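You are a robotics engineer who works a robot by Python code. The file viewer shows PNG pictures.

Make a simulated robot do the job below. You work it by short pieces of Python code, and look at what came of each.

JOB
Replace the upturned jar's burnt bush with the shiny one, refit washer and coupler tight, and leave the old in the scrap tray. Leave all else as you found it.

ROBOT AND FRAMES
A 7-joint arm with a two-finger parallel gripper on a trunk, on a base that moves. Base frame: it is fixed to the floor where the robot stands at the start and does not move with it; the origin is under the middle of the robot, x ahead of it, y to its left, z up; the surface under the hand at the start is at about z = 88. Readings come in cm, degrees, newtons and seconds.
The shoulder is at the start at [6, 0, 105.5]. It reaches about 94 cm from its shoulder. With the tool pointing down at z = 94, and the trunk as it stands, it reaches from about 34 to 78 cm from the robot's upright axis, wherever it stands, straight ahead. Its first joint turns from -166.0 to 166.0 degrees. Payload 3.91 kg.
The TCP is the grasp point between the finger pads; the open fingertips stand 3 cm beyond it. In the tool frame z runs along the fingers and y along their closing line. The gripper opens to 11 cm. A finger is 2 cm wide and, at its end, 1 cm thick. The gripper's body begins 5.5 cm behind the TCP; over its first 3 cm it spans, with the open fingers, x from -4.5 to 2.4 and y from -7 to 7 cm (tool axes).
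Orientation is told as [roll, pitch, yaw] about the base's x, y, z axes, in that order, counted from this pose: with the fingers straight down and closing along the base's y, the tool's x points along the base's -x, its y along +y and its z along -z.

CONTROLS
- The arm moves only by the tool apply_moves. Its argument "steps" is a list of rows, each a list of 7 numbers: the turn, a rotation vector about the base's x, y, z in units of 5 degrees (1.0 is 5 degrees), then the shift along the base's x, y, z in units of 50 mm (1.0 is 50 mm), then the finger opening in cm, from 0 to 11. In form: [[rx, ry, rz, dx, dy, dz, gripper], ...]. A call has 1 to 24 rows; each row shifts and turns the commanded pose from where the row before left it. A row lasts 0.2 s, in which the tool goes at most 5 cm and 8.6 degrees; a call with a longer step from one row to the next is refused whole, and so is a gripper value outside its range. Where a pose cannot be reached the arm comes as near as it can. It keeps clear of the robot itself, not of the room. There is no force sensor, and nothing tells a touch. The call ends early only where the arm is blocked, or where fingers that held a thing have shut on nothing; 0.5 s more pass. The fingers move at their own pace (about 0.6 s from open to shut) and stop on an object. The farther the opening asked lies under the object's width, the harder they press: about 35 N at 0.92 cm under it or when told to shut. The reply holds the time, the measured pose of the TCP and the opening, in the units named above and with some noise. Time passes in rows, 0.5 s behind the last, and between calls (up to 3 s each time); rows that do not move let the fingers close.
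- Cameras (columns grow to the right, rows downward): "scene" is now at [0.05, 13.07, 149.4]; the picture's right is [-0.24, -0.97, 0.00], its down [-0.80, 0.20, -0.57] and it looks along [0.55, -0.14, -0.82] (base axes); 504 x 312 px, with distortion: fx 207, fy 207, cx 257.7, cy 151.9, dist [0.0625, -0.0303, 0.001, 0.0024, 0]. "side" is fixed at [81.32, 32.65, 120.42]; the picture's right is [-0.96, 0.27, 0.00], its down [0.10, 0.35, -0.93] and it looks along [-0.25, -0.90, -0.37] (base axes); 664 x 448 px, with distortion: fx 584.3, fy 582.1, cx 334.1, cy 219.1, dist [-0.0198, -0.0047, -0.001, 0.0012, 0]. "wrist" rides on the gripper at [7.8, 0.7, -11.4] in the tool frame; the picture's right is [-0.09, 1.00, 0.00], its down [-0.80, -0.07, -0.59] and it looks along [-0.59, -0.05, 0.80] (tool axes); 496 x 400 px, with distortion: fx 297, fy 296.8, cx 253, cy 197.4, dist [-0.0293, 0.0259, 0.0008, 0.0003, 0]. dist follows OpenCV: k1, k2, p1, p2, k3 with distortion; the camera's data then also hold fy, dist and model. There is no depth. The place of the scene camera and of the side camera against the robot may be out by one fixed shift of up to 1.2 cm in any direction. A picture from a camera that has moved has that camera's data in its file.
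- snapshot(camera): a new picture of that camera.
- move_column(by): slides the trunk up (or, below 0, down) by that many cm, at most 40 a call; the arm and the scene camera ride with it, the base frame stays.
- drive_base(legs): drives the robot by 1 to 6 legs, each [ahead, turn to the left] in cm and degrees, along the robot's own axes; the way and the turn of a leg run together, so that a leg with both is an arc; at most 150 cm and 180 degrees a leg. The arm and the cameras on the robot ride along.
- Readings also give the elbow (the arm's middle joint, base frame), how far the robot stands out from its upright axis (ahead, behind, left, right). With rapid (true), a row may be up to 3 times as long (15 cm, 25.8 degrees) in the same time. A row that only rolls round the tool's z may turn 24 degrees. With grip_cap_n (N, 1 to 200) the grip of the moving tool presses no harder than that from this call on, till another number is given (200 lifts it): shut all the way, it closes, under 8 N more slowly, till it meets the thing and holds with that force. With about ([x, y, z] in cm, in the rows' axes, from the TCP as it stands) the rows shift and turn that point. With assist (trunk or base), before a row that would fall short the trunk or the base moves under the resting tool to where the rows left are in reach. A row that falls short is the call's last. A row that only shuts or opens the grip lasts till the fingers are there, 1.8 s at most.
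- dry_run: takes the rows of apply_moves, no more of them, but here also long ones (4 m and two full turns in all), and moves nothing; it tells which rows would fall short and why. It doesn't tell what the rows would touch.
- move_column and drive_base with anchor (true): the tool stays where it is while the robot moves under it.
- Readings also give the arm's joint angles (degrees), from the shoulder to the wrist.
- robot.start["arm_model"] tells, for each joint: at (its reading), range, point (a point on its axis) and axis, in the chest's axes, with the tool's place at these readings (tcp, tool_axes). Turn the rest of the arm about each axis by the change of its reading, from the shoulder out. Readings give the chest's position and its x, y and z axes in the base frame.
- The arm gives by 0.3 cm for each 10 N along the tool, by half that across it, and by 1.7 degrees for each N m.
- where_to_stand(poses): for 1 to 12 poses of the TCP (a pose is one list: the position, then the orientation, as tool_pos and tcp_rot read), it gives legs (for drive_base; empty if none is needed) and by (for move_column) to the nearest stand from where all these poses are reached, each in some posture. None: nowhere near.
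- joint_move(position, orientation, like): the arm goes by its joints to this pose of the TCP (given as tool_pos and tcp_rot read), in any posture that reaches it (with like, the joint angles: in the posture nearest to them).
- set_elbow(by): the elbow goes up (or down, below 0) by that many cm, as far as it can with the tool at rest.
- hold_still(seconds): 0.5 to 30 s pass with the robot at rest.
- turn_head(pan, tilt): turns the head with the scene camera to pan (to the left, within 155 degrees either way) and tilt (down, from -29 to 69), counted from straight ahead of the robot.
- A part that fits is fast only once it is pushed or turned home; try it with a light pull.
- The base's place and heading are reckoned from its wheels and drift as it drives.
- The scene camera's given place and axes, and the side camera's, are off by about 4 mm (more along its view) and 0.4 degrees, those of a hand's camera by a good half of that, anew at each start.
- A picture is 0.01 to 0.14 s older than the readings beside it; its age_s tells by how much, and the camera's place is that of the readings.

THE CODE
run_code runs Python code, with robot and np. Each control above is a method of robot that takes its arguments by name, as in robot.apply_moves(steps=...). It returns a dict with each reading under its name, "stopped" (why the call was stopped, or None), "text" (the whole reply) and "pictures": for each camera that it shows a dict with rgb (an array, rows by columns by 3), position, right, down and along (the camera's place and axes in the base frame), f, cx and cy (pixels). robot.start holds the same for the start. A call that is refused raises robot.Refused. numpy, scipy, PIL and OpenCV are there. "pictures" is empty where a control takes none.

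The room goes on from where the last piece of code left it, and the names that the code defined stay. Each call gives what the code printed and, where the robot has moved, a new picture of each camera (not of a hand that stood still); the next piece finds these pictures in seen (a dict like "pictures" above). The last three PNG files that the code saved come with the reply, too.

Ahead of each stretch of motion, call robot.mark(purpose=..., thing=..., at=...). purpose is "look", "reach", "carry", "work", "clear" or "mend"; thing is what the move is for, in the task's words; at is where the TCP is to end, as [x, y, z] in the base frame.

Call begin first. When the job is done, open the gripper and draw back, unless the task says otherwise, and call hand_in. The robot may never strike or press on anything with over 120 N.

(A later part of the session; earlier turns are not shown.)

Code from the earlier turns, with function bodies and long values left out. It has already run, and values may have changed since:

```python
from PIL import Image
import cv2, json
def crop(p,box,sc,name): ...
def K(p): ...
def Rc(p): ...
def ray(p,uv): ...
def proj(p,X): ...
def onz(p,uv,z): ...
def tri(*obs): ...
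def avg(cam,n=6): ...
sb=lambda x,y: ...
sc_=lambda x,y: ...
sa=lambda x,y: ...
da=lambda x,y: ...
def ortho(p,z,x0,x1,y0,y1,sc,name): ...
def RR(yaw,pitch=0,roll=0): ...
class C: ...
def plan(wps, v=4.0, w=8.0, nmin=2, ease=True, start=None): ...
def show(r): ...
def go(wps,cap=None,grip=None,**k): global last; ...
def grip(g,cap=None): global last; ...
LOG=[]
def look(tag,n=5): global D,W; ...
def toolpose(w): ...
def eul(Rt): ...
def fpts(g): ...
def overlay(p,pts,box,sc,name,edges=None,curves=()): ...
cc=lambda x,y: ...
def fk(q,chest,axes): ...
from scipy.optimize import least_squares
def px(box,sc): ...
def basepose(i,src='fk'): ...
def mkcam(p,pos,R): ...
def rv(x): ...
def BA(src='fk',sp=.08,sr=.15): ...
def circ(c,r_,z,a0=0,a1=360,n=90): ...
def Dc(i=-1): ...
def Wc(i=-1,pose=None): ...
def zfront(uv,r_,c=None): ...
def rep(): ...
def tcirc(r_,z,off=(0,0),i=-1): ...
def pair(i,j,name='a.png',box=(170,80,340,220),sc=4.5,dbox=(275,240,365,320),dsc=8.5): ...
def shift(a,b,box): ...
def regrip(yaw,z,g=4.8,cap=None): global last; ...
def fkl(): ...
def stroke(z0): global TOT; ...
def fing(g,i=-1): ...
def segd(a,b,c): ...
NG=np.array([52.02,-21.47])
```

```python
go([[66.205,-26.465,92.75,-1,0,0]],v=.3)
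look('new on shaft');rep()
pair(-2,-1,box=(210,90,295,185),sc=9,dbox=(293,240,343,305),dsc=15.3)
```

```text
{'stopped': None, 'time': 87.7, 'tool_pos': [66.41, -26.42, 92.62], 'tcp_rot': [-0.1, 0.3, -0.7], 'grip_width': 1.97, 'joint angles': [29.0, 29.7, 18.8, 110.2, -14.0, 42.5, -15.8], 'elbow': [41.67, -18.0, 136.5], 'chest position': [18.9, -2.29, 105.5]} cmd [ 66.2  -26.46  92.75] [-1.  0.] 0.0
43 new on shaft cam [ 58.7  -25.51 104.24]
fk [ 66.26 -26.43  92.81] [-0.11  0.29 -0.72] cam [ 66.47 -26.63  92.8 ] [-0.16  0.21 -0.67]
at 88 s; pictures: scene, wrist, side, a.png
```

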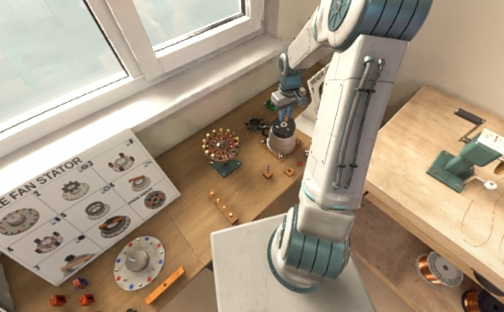

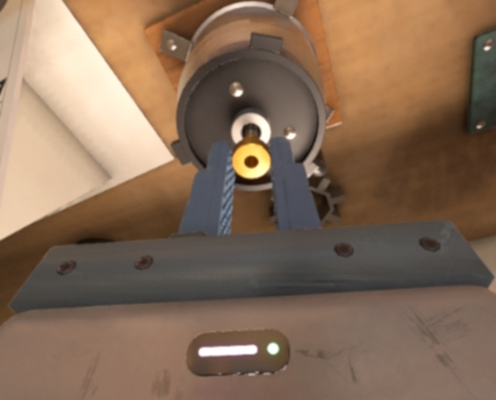

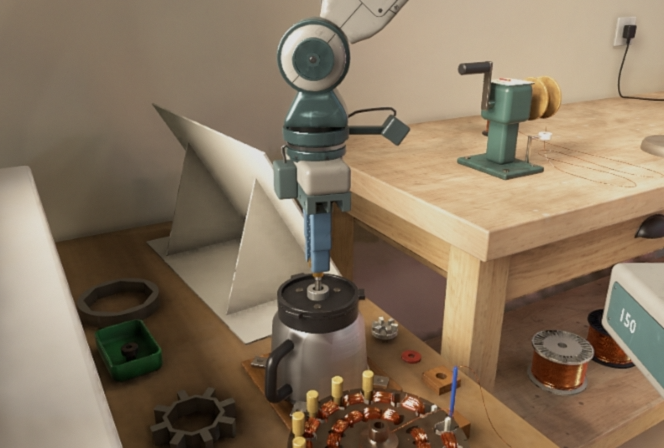

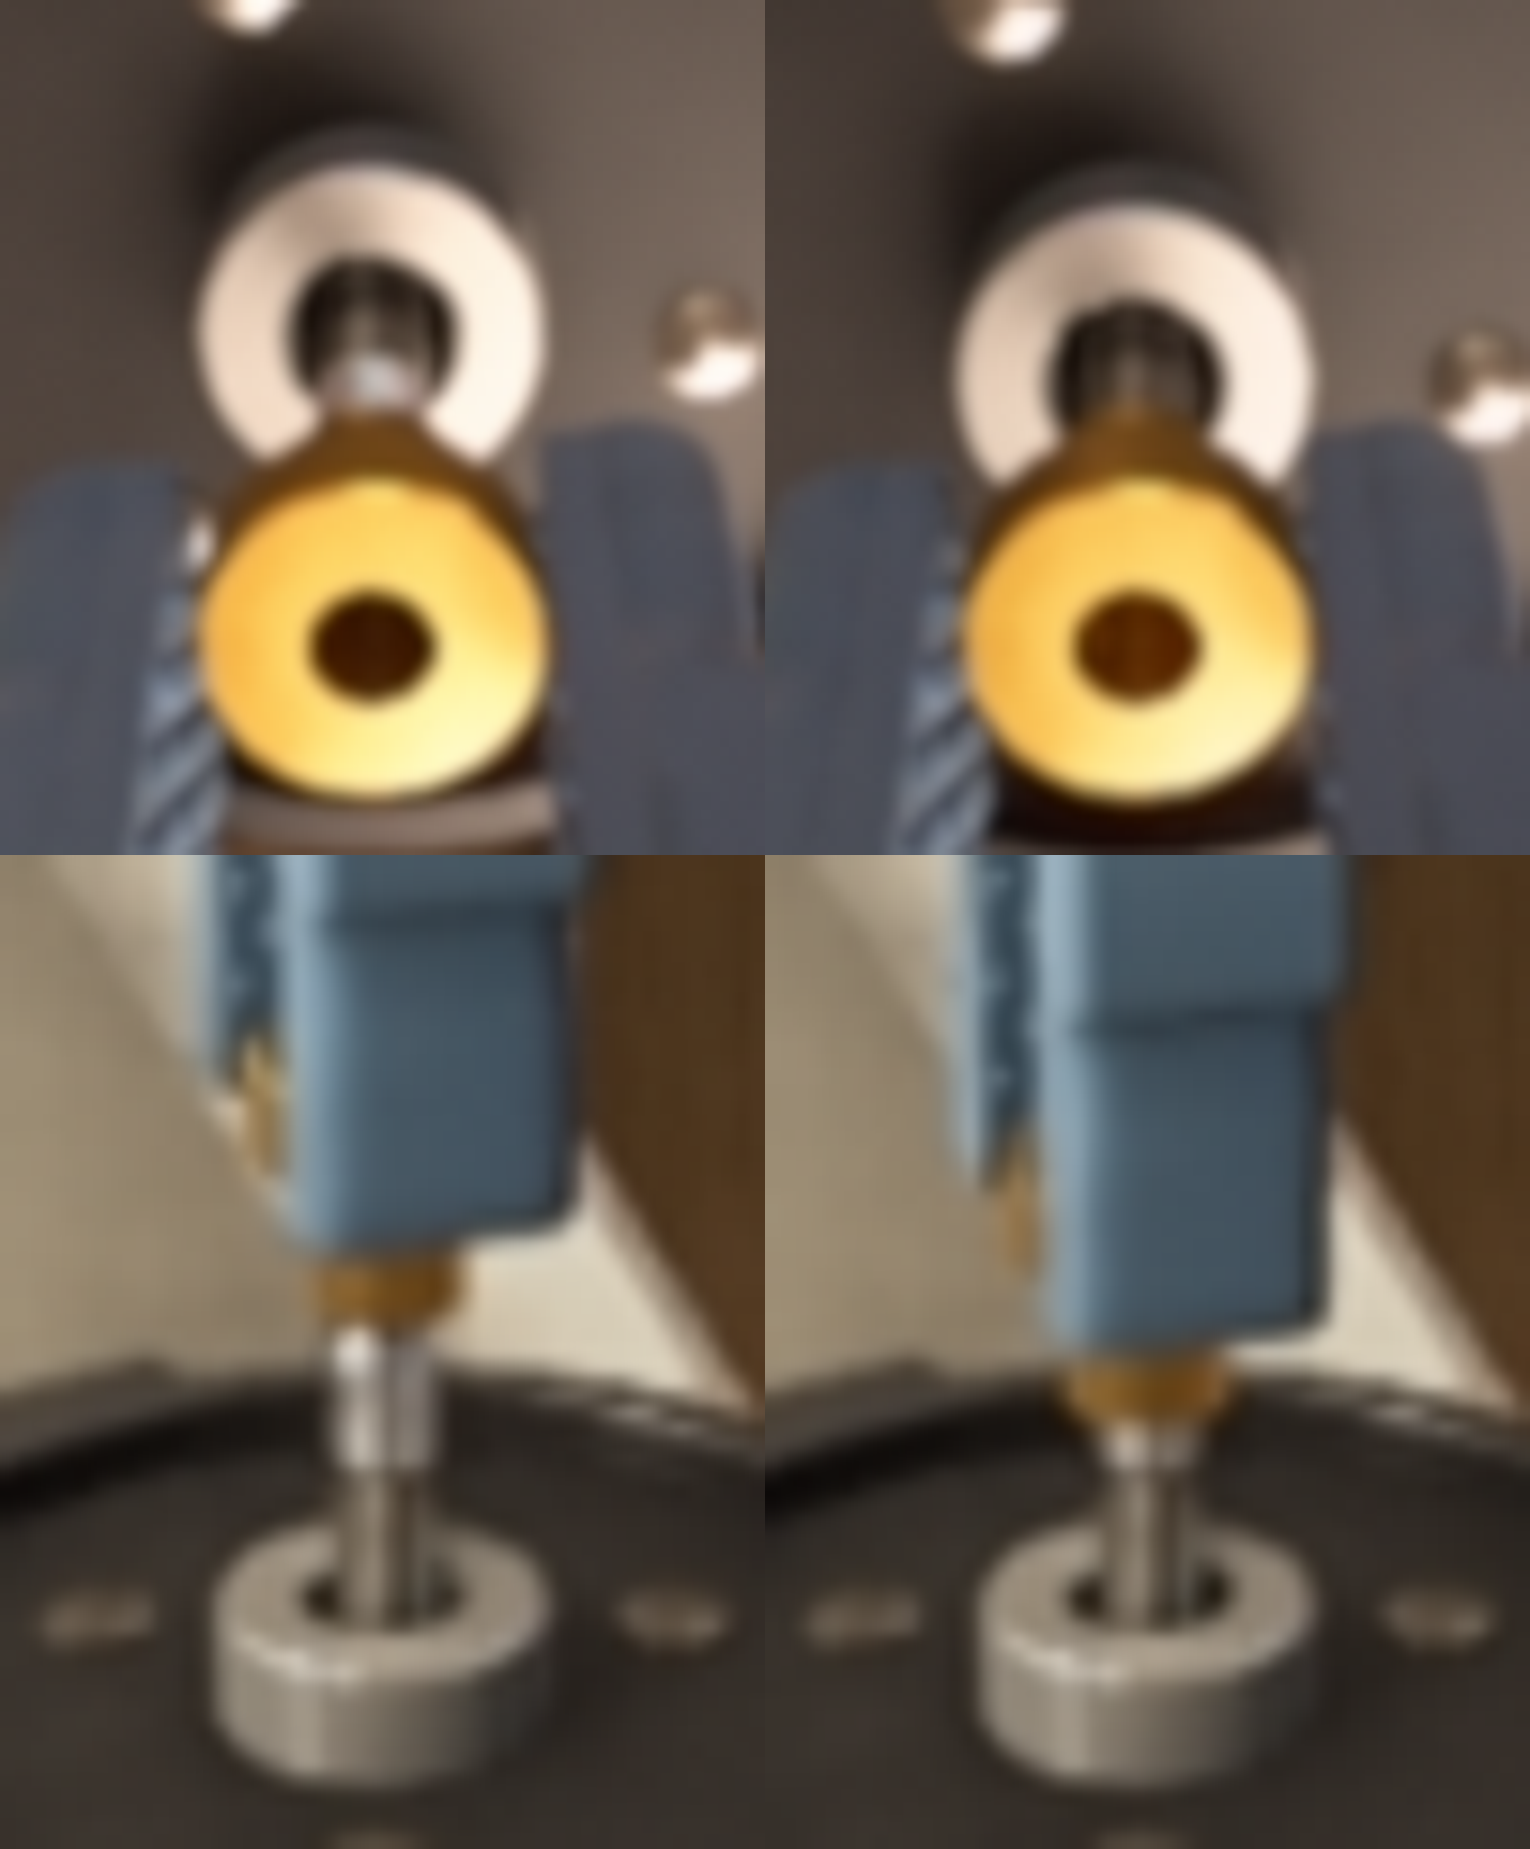

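```python
robot.mark(purpose='work',thing='shiny bush',at=[66.25,-26.47,89.85])
go([[66.205,-26.47,90.55,-1,0,0]],v=.6)
look('new entering');rep()
if fkl()[0][2]<90.85:
    go([[66.205,-26.47,89.1,-1,0,0]],v=.35)
    look('new pressed');rep()
    print('hand vs old grip',shift(LOG[31]['D'],D,(305,240,330,290)),'bush in grip',shift(LOG[43]['W'],W,(234,146,268,166)),'jar',shift(LOG[31]['D'],D,(280,305,360,335)))
pair(31,-1,box=(210,100,295,195),sc=9,dbox=(293,245,343,310),dsc=15.3)
```

```text
{'stopped': None, 'time': 89.0, 'tool_pos': [66.39, -26.52, 90.54], 'tcp_rot': [-0.1, 0.2, -0.7], 'grip_width': 1.97, 'joint angles': [28.2, 31.8, 17.8, 111.0, -15.1, 39.3, -14.9], 'elbow': [42.53, -18.81, 135.79], 'chest position': [18.91, -2.3, 105.51]} cmd [ 66.2  -26.47  90.55] [-1.  0.] 0.0
44 new entering cam [ 58.69 -25.4  102.02]
fk [ 66.29 -26.45  90.67] [-0.25  0.   -0.71] cam [ 66.46 -26.54  90.58] [-0.28  0.23 -0.65]
{'stopped': None, 'time': 90.4, 'tool_pos': [66.41, -26.38, 89.86], 'tcp_rot': [-0.3, 0.1, -0.8], 'grip_width': 1.97, 'joint angles': [27.7, 32.8, 17.3, 111.0, -15.5, 38.4, -14.4], 'elbow': [42.75, -18.55, 135.52], 'chest position': [18.94, -2.31, 105.48]} cmd [ 66.2  -26.47  89.1 ] [-1.  0.] 0.0
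45 new pressed cam [ 58.63 -25.35 101.22]
fk [ 66.41 -26.46  89.85] [-0.28  0.05 -0.82] cam [ 66.42 -26.51  89.8 ] [-0.33  0.13 -0.68]
hand vs old grip (array([0.95, 0.61]), 0.962) bush in grip (array([-0.79, -3.02]), 0.505) jar (array([-0.  , -0.01]), 1.0)
at 90 s; pictures: scene, wrist, side, a.png
```

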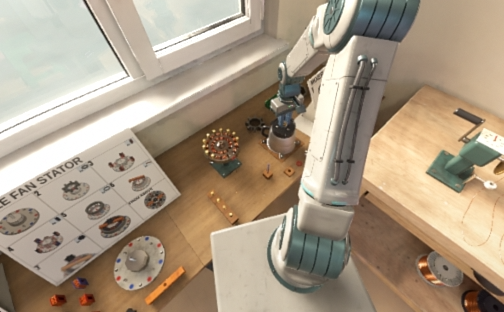

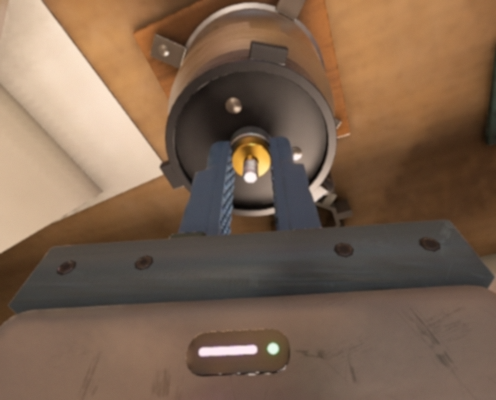

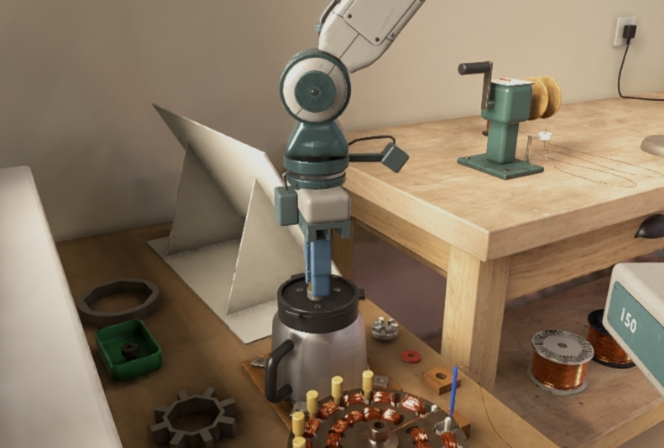

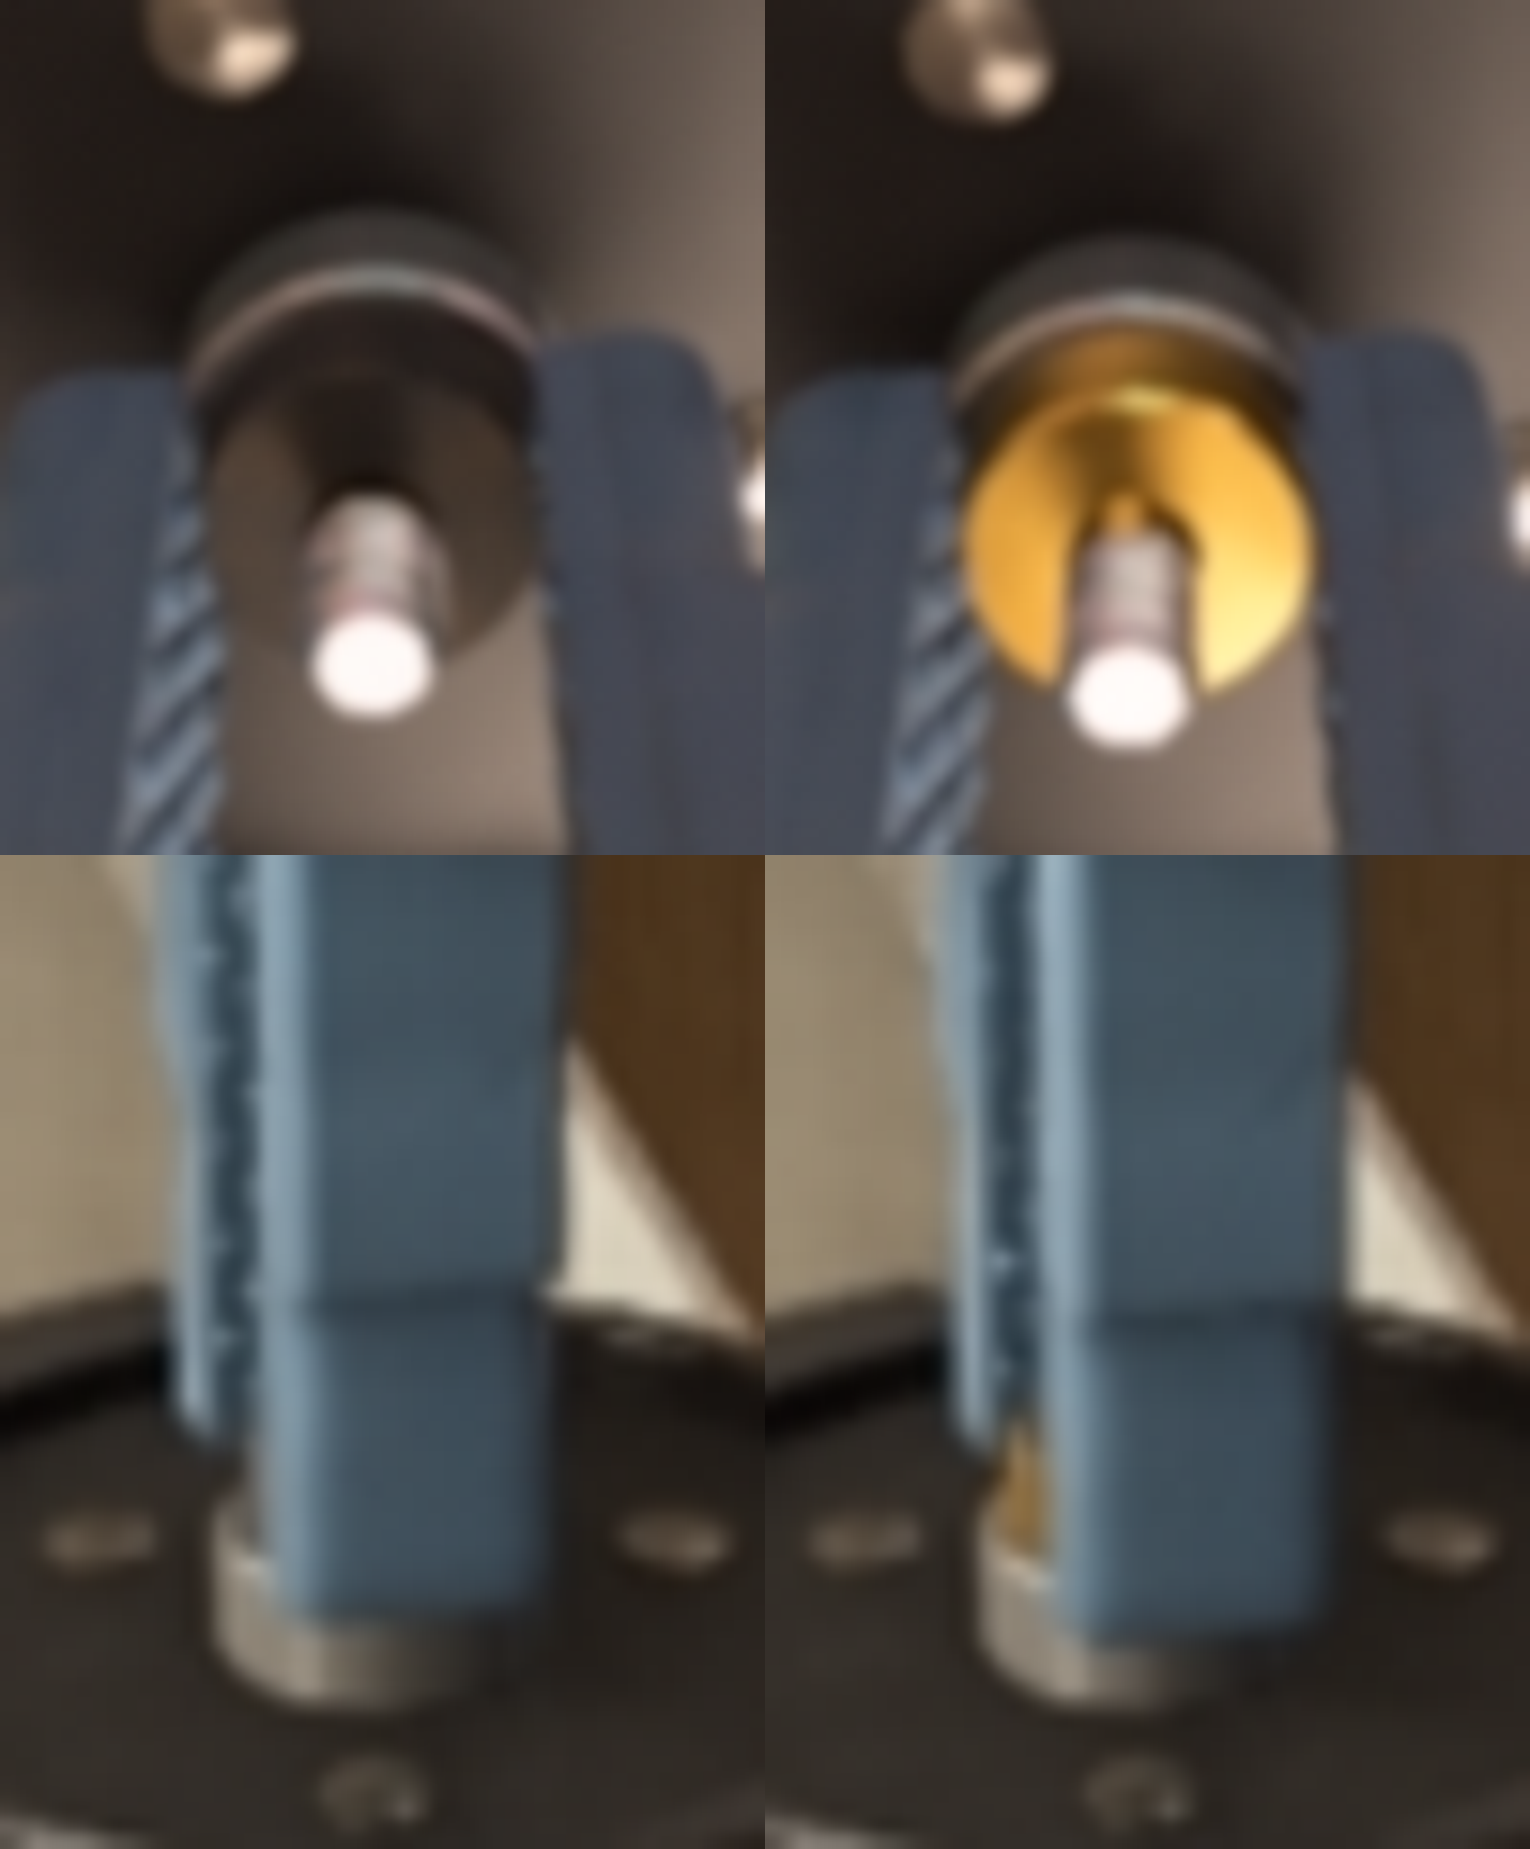

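```python
go([[66.21,-26.48,89.97,-1,0,0]],v=.4)
look('new pull');rep()
print('finger',shift(LOG[45]['D'],D,(305,240,330,290)),'body',shift(LOG[45]['D'],D,(275,185,350,235)),'jar in wrist',shift(LOG[45]['W'],W,(175,50,330,125)),'shaft',shift(LOG[45]['W'],W,(240,165,260,188)))
pair(45,-1,box=(210,100,295,195),sc=9,dbox=(293,245,343,310),dsc=15.3)
```

```text
{'stopped': None, 'time': 91.3, 'tool_pos': [66.4, -26.39, 89.87], 'tcp_rot': [-0.2, 0.0, -0.7], 'grip_width': 1.97, 'joint angles': [27.9, 32.6, 17.4, 111.2, -15.4, 38.5, -14.7], 'elbow': [42.97, -18.9, 135.55], 'chest position': [18.97, -2.29, 105.44]} cmd [ 66.21 -26.48  89.97] [-1.  0.] 0.0
46 new pull cam [ 58.67 -25.39 101.3 ]
fk [ 66.27 -26.41  89.82] [-0.17  0.2  -0.65] cam [ 66.46 -26.51  89.87] [-0.13  0.15 -0.68]
finger (array([ 0.06, -0.11]), 0.994) body (array([-0.  , -0.12]), 0.999) jar in wrist (array([0.08, 0.21]), 0.998) shaft (array([0.24, 0.09]), 0.997)
at 91 s; pictures: scene, wrist, side, a.png
```

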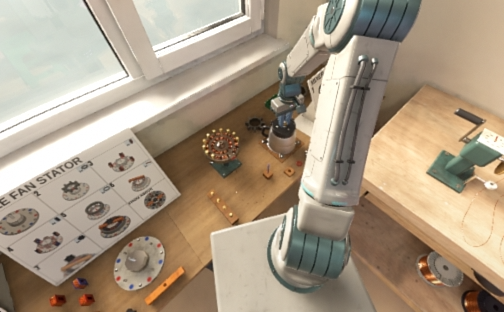

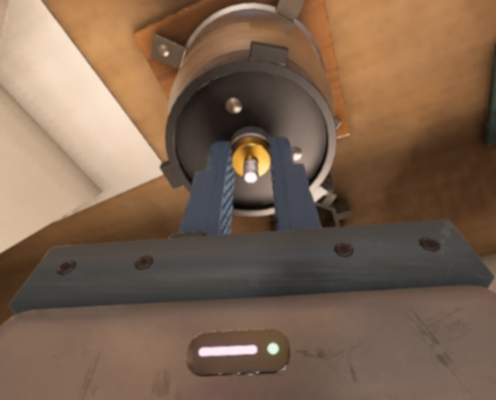

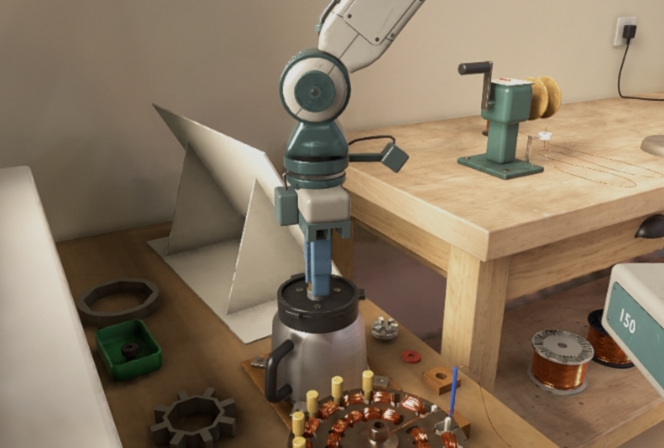

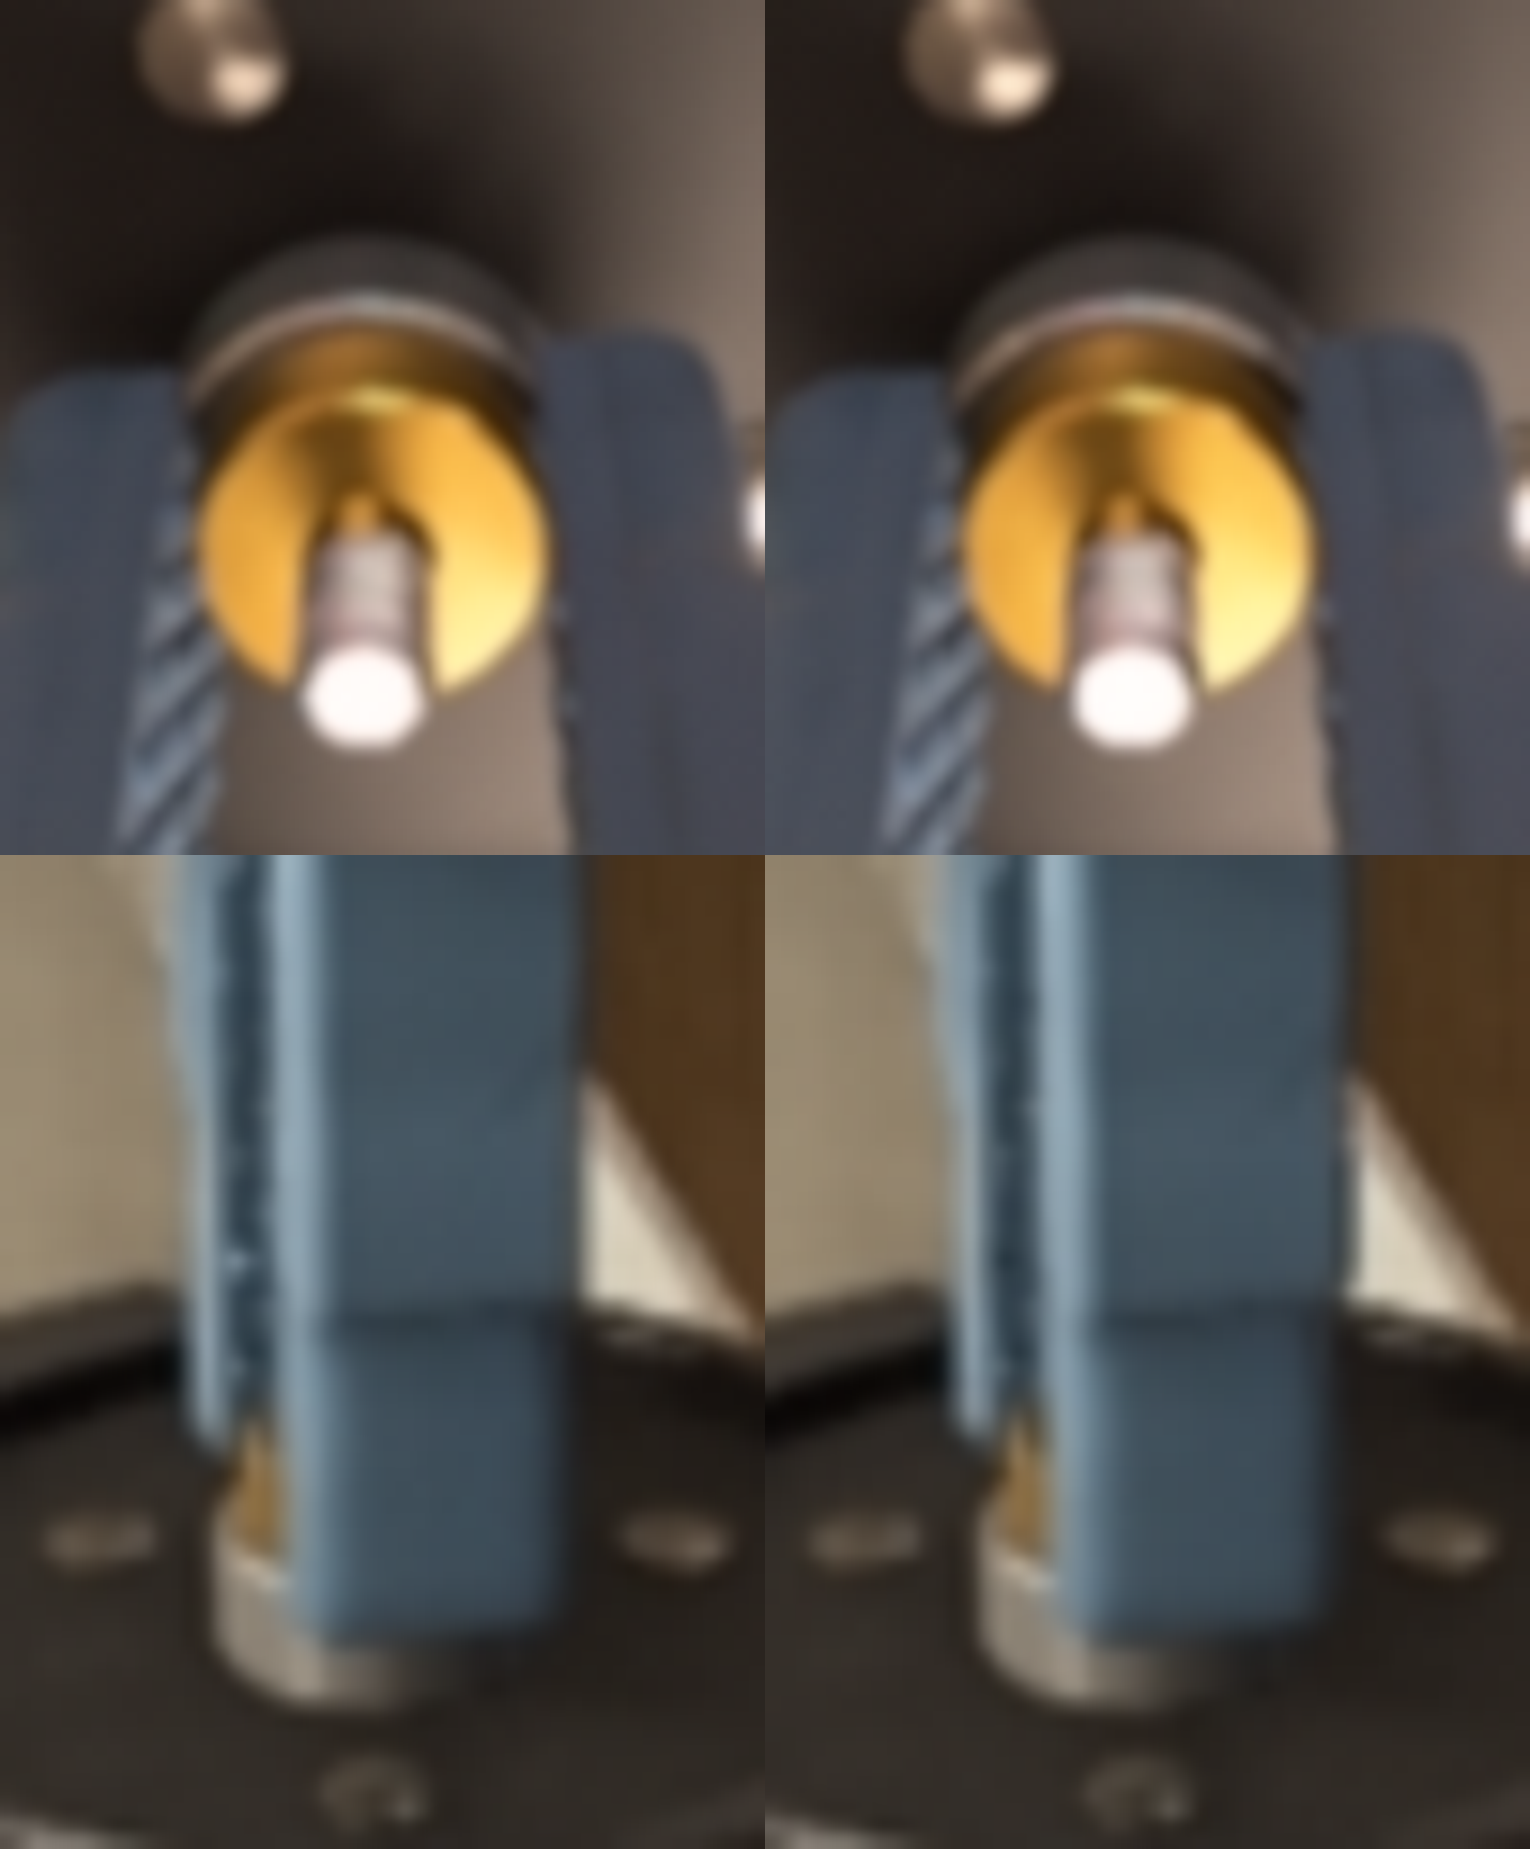

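```python
robot.mark(purpose='clear',thing='shiny bush',at=[66.25,-26.47,90.0])
grip(3.7)
look('new released');rep()
print('body',shift(LOG[46]['D'],D,(275,185,350,225)),'jar in wrist',shift(LOG[46]['W'],W,(175,50,330,125)),'shaft',shift(LOG[46]['W'],W,(240,165,260,188)))
pair(30,-1,box=(210,100,295,195),sc=9,dbox=(293,245,343,310),dsc=15.3)
for i in (29,37,38,40):
    w=Wc(i);im=w['rgb'].astype(int);m=((im[...,0]>1.9*im[...,1])&(im[...,0]>70)&(im[...,2]>.62*im[...,1])).astype(np.uint8)
    n,lab,st,cen=cv2.connectedComponentsWithStats(m);k=1+np.argmax(st[1:,4]);cn=max(cv2.findContours((lab==k).astype(np.uint8),0,1)[0],key=len)[:,0]
    Pw=np.array([onz(w,q,74.2) for q in cn])[:,:2]
    so_=least_squares(lambda x:np.linalg.norm(Pw-x[:2],axis=1)-x[2],[53.5,-27.3,1.3],loss='soft_l1',f_scale=.05);print(i,so_.x,basepose(i)[0])
```

```text
{'stopped': None, 'time': 92.6, 'tool_pos': [66.38, -26.36, 90.06], 'tcp_rot': [-0.2, 0.1, -0.7], 'grip_width': 3.67, 'joint angles': [27.9, 32.6, 17.4, 111.1, -15.3, 38.6, -14.7], 'elbow': [42.97, -18.9, 135.55], 'chest position': [18.94, -2.28, 105.47]} cmd [ 66.21 -26.48  89.97] [-1.  0.] 3.7
47 new released cam [ 58.74 -25.51 101.41]
fk [ 66.28 -26.42  89.91] [-0.14  0.18 -0.76] cam [ 66.51 -26.61  89.97] [-0.15  0.26 -0.54]
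body (array([ 0.15, -0.99]), 0.994) jar in wrist (array([ 0.11, -0.34]), 0.958) shaft (array([-0.02, -1.09]), 0.995)
29 [ 53.41 -27.37   1.3 ] [ 53.41 -27.27  77.05]
37 [ 53.45 -27.42   1.29] [ 52.15 -21.35  81.45]
38 [ 53.43 -27.38   1.3 ] [ 52.   -21.36  78.78]
40 [ 53.38 -27.33   1.29] [ 52.04 -21.24  81.99]
at 93 s; pictures: scene, wrist, side, a.png
```

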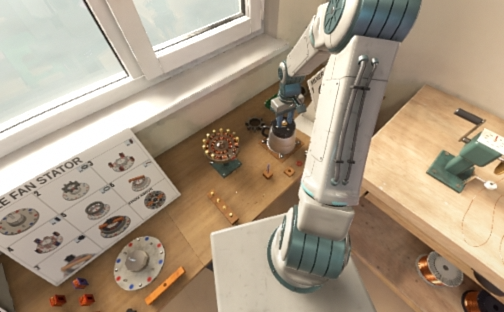

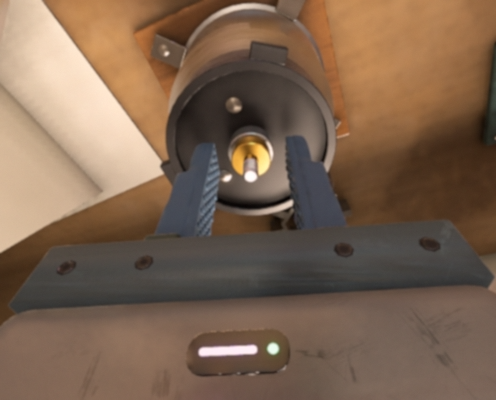

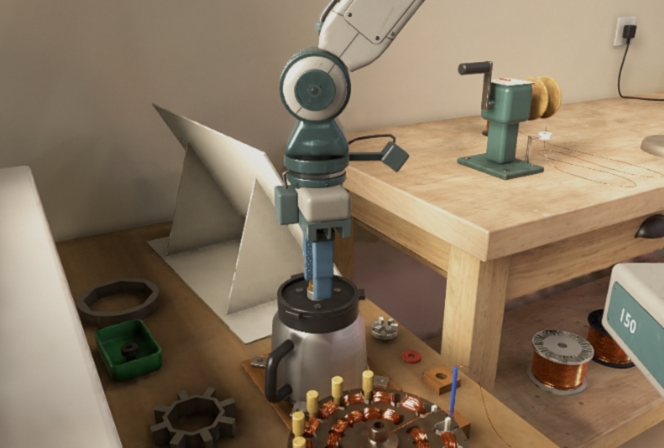

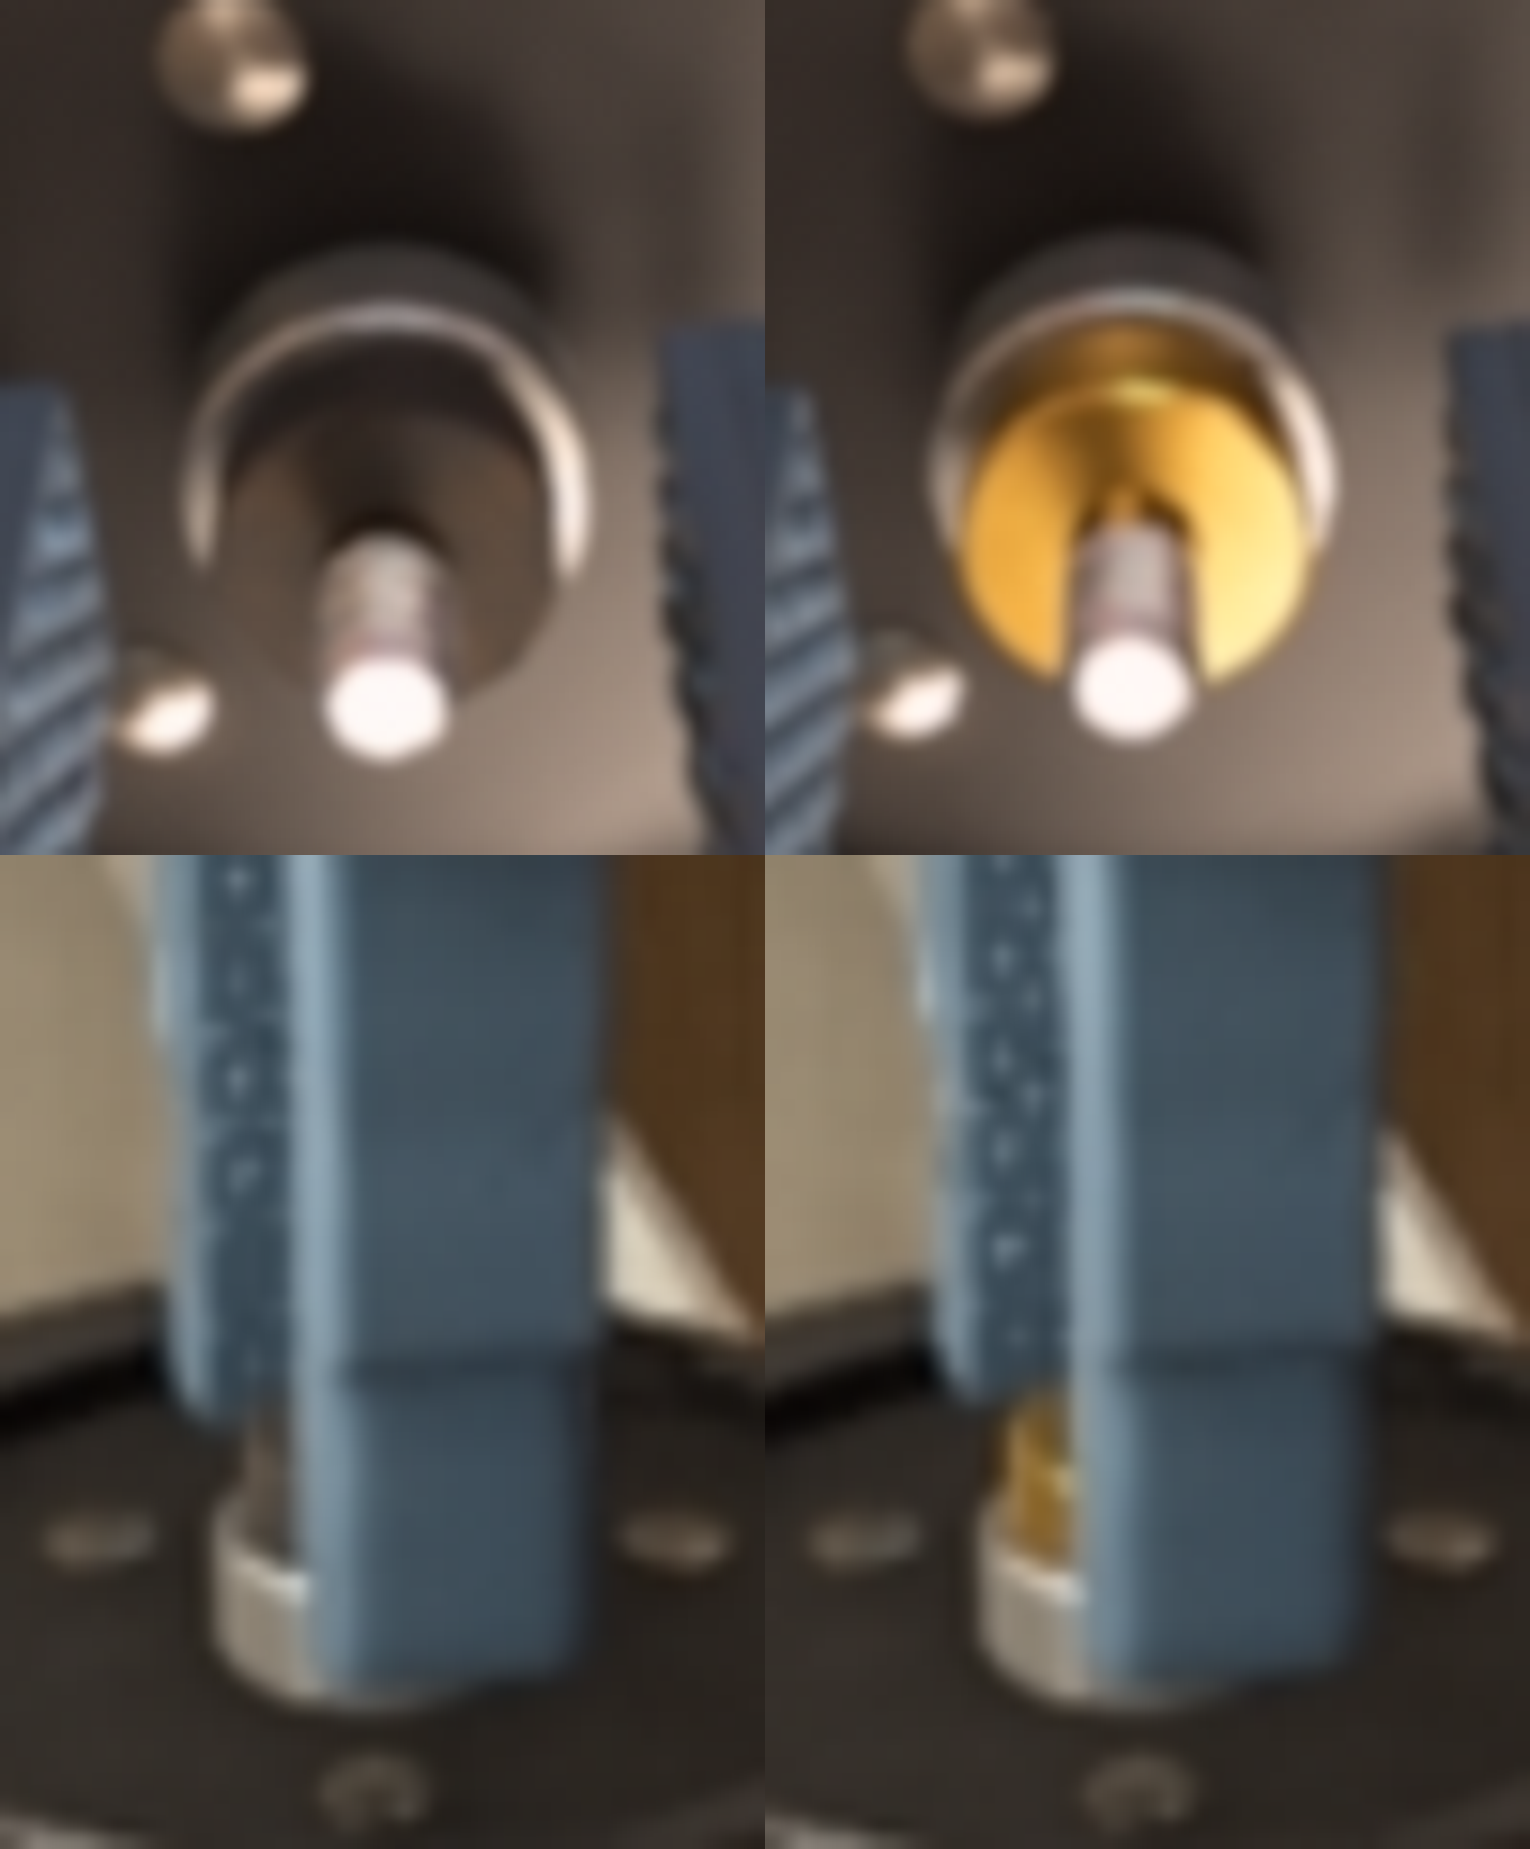

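```python
WG=np.array([53.44,-27.39])
robot.mark(purpose='reach',thing='washer',at=[53.44,-27.39,77.05])
go([[66.0,-26.48,92.8,-1,0,3.7],[58,-27,92.6,-1,0,3.8],[53.7,-27.35,86.5,-1,0,3.8],[*WG,80,-1,0,3.8],[*WG,77.06,-1,0,3.8]],v=3.6)
look('at washer2');rep()
print('body',shift(LOG[29]['D'],D,(395,275,452,325)),'washer',shift(LOG[29]['W'],W,(224,132,277,183)))
pair(29,-1,dbox=(370,305,460,385))
a=overlay(Dc(29),None,(297,264,339,306),18,None);b=overlay(Dc(),None,(297,264,339,306),18,None);Image.fromarray(np.hstack([a,b])).save('b.png')
```

```text
{'stopped': None, 'time': 95.0, 'tool_pos': [53.75, -27.55, 77.09], 'tcp_rot': [-0.2, 0.0, -0.7], 'grip_width': 3.67, 'joint angles': [29.4, 41.4, 5.2, 129.3, -21.4, 10.1, -18.1], 'elbow': [45.13, -22.8, 131.52], 'chest position': [18.93, -2.26, 105.47]} cmd [ 53.44 -27.39  77.06] [-1.  0.] 3.8
48 at washer2 cam [ 46.06 -26.43  88.57]
fk [ 53.64 -27.44  77.15] [-0.19  0.14 -0.73] cam [ 53.83 -27.55  77.13] [-0.16  0.23 -0.67]
body (array([-1.95, -0.74]), 0.98) washer (array([ 1.83, -4.14]), 0.902)
at 95 s; pictures: scene, wrist, side, a.png, b.png
```

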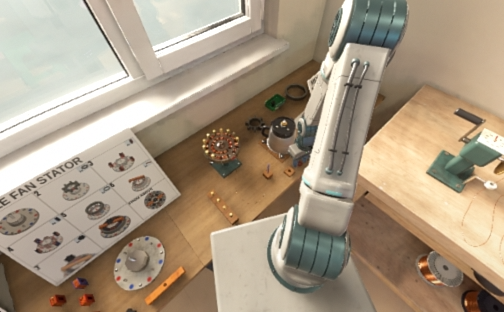

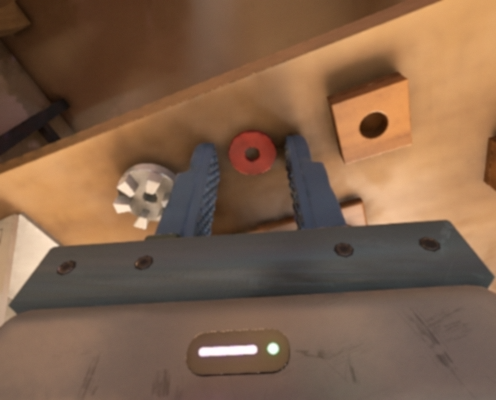

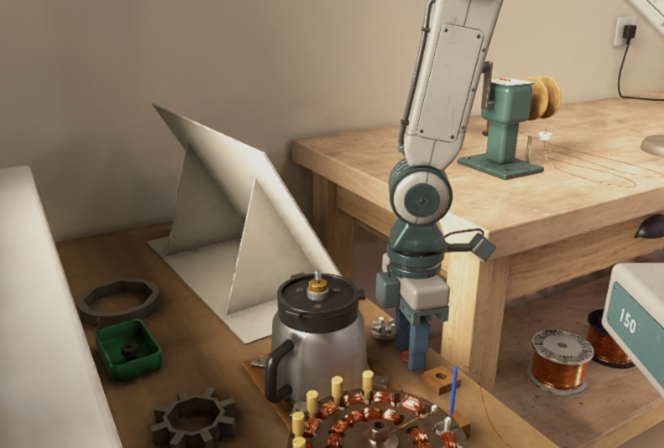

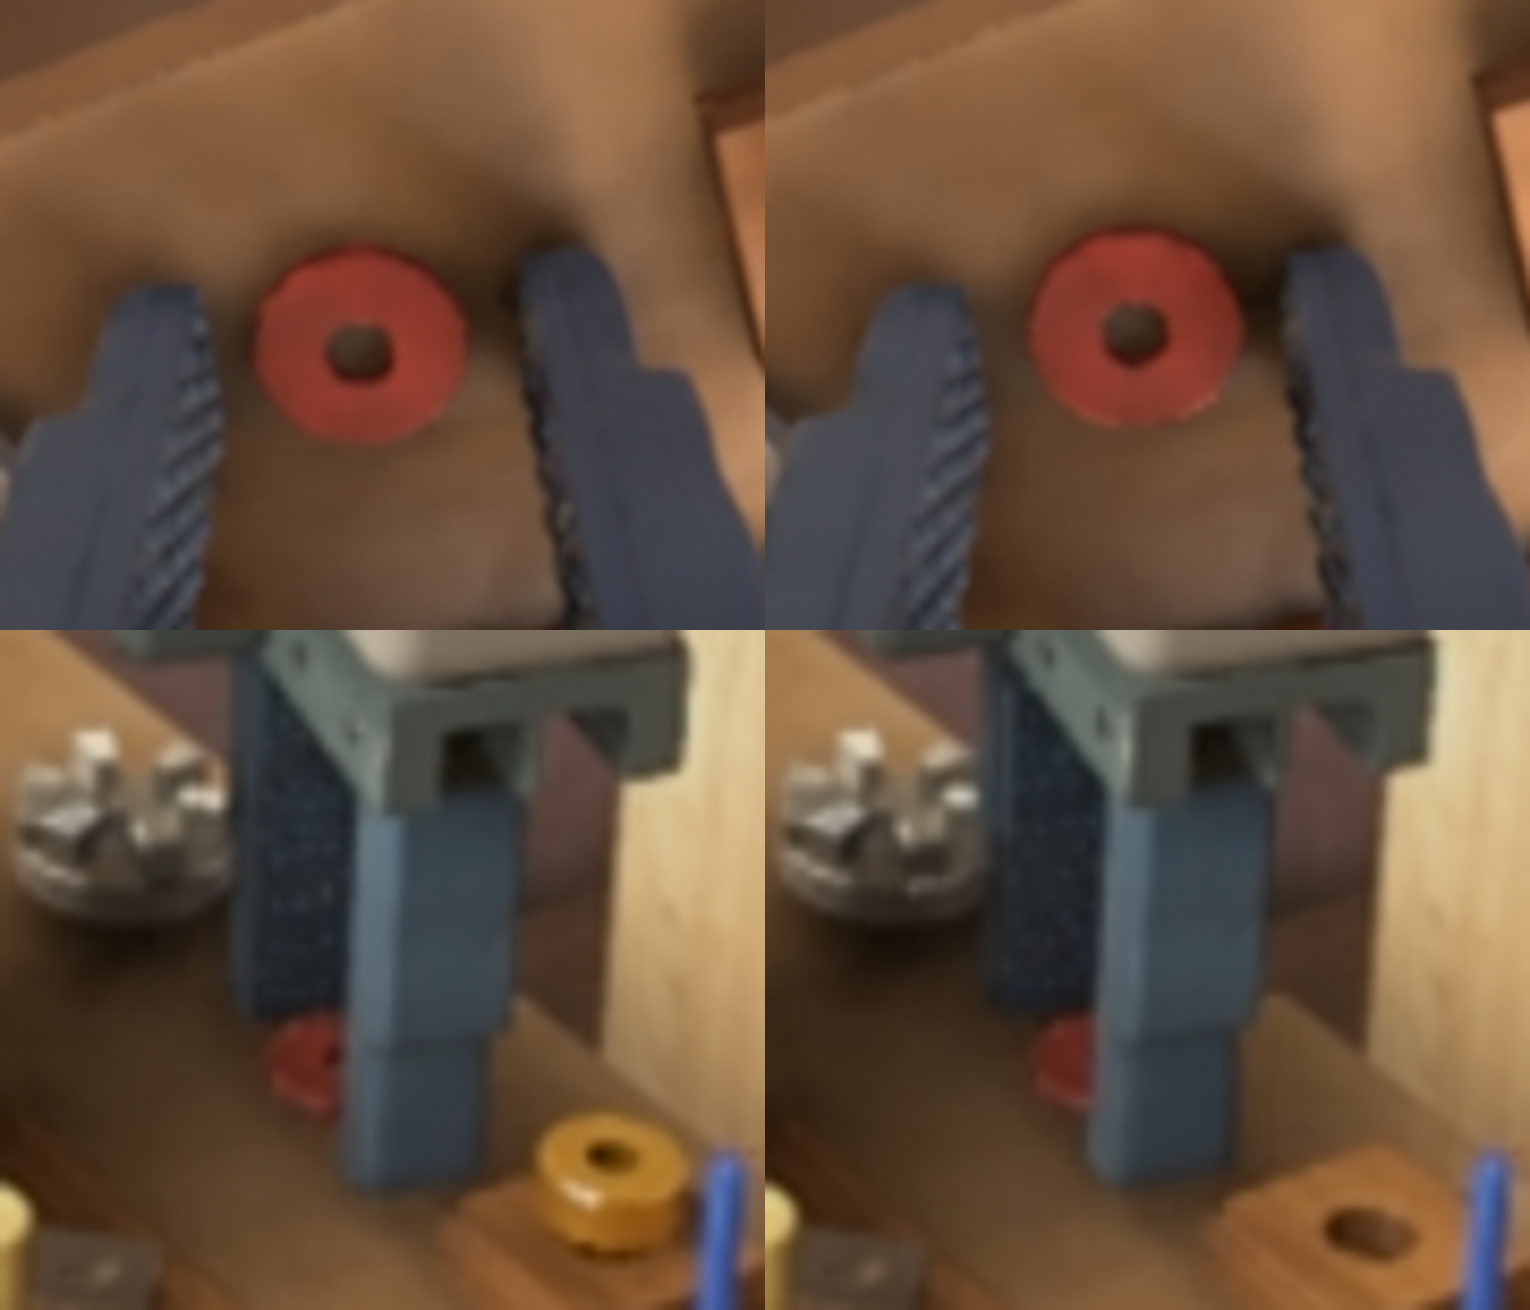

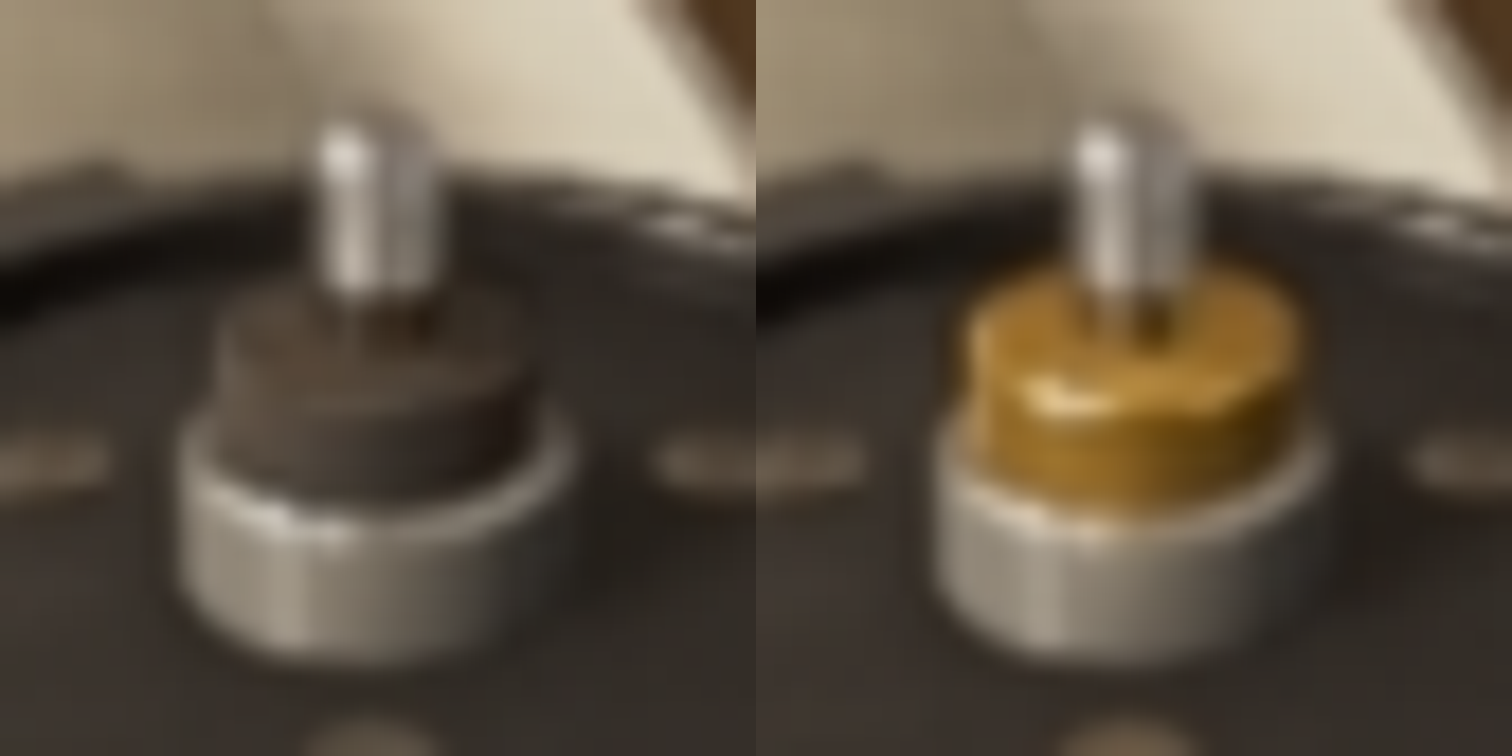

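```python
go([[53.24,-27.37,76.96,-1,0,3.8]],nmin=1)
grip(0,cap=15)
look('washer gripped2');rep()
print('body',shift(LOG[29]['D'],D,(395,275,452,325)),'washer',shift(LOG[28]['W'],W,(226,134,277,185)))
pair(28,-1,dbox=(370,305,460,385))
```

```text
{'stopped': None, 'time': 95.6, 'tool_pos': [53.52, -27.47, 77.1], 'tcp_rot': [-0.2, 0.0, -0.7], 'grip_width': 3.67, 'joint angles': [29.5, 41.5, 5.1, 129.6, -21.5, 9.6, -18.3], 'elbow': [44.87, -22.95, 131.36], 'chest position': [18.93, -2.26, 105.47]} cmd [ 53.24 -27.37  76.96] [-1.  0.] 3.8
{'stopped': None, 'time': 96.9, 'tool_pos': [53.51, -27.45, 77.1], 'tcp_rot': [-0.1, 0.0, -0.7], 'grip_width': 2.5, 'joint angles': [29.5, 41.5, 5.1, 129.6, -21.5, 9.6, -18.3], 'elbow': [44.87, -22.95, 131.36], 'chest position': [18.94, -2.27, 105.47]} cmd [ 53.24 -27.37  76.96] [-1.  0.] 0
49 washer gripped2 cam [ 45.8  -26.58  88.33]
fk [ 53.47 -27.41  77.03] [-0.15  0.03 -0.59] cam [ 53.58 -27.71  76.9 ] [-0.15  0.17 -0.74]
body (array([ 0.03, -0.57]), 0.992) washer (array([ 0.42, -0.39]), 0.913)
at 97 s; pictures: scene, wrist, side, a.png
```

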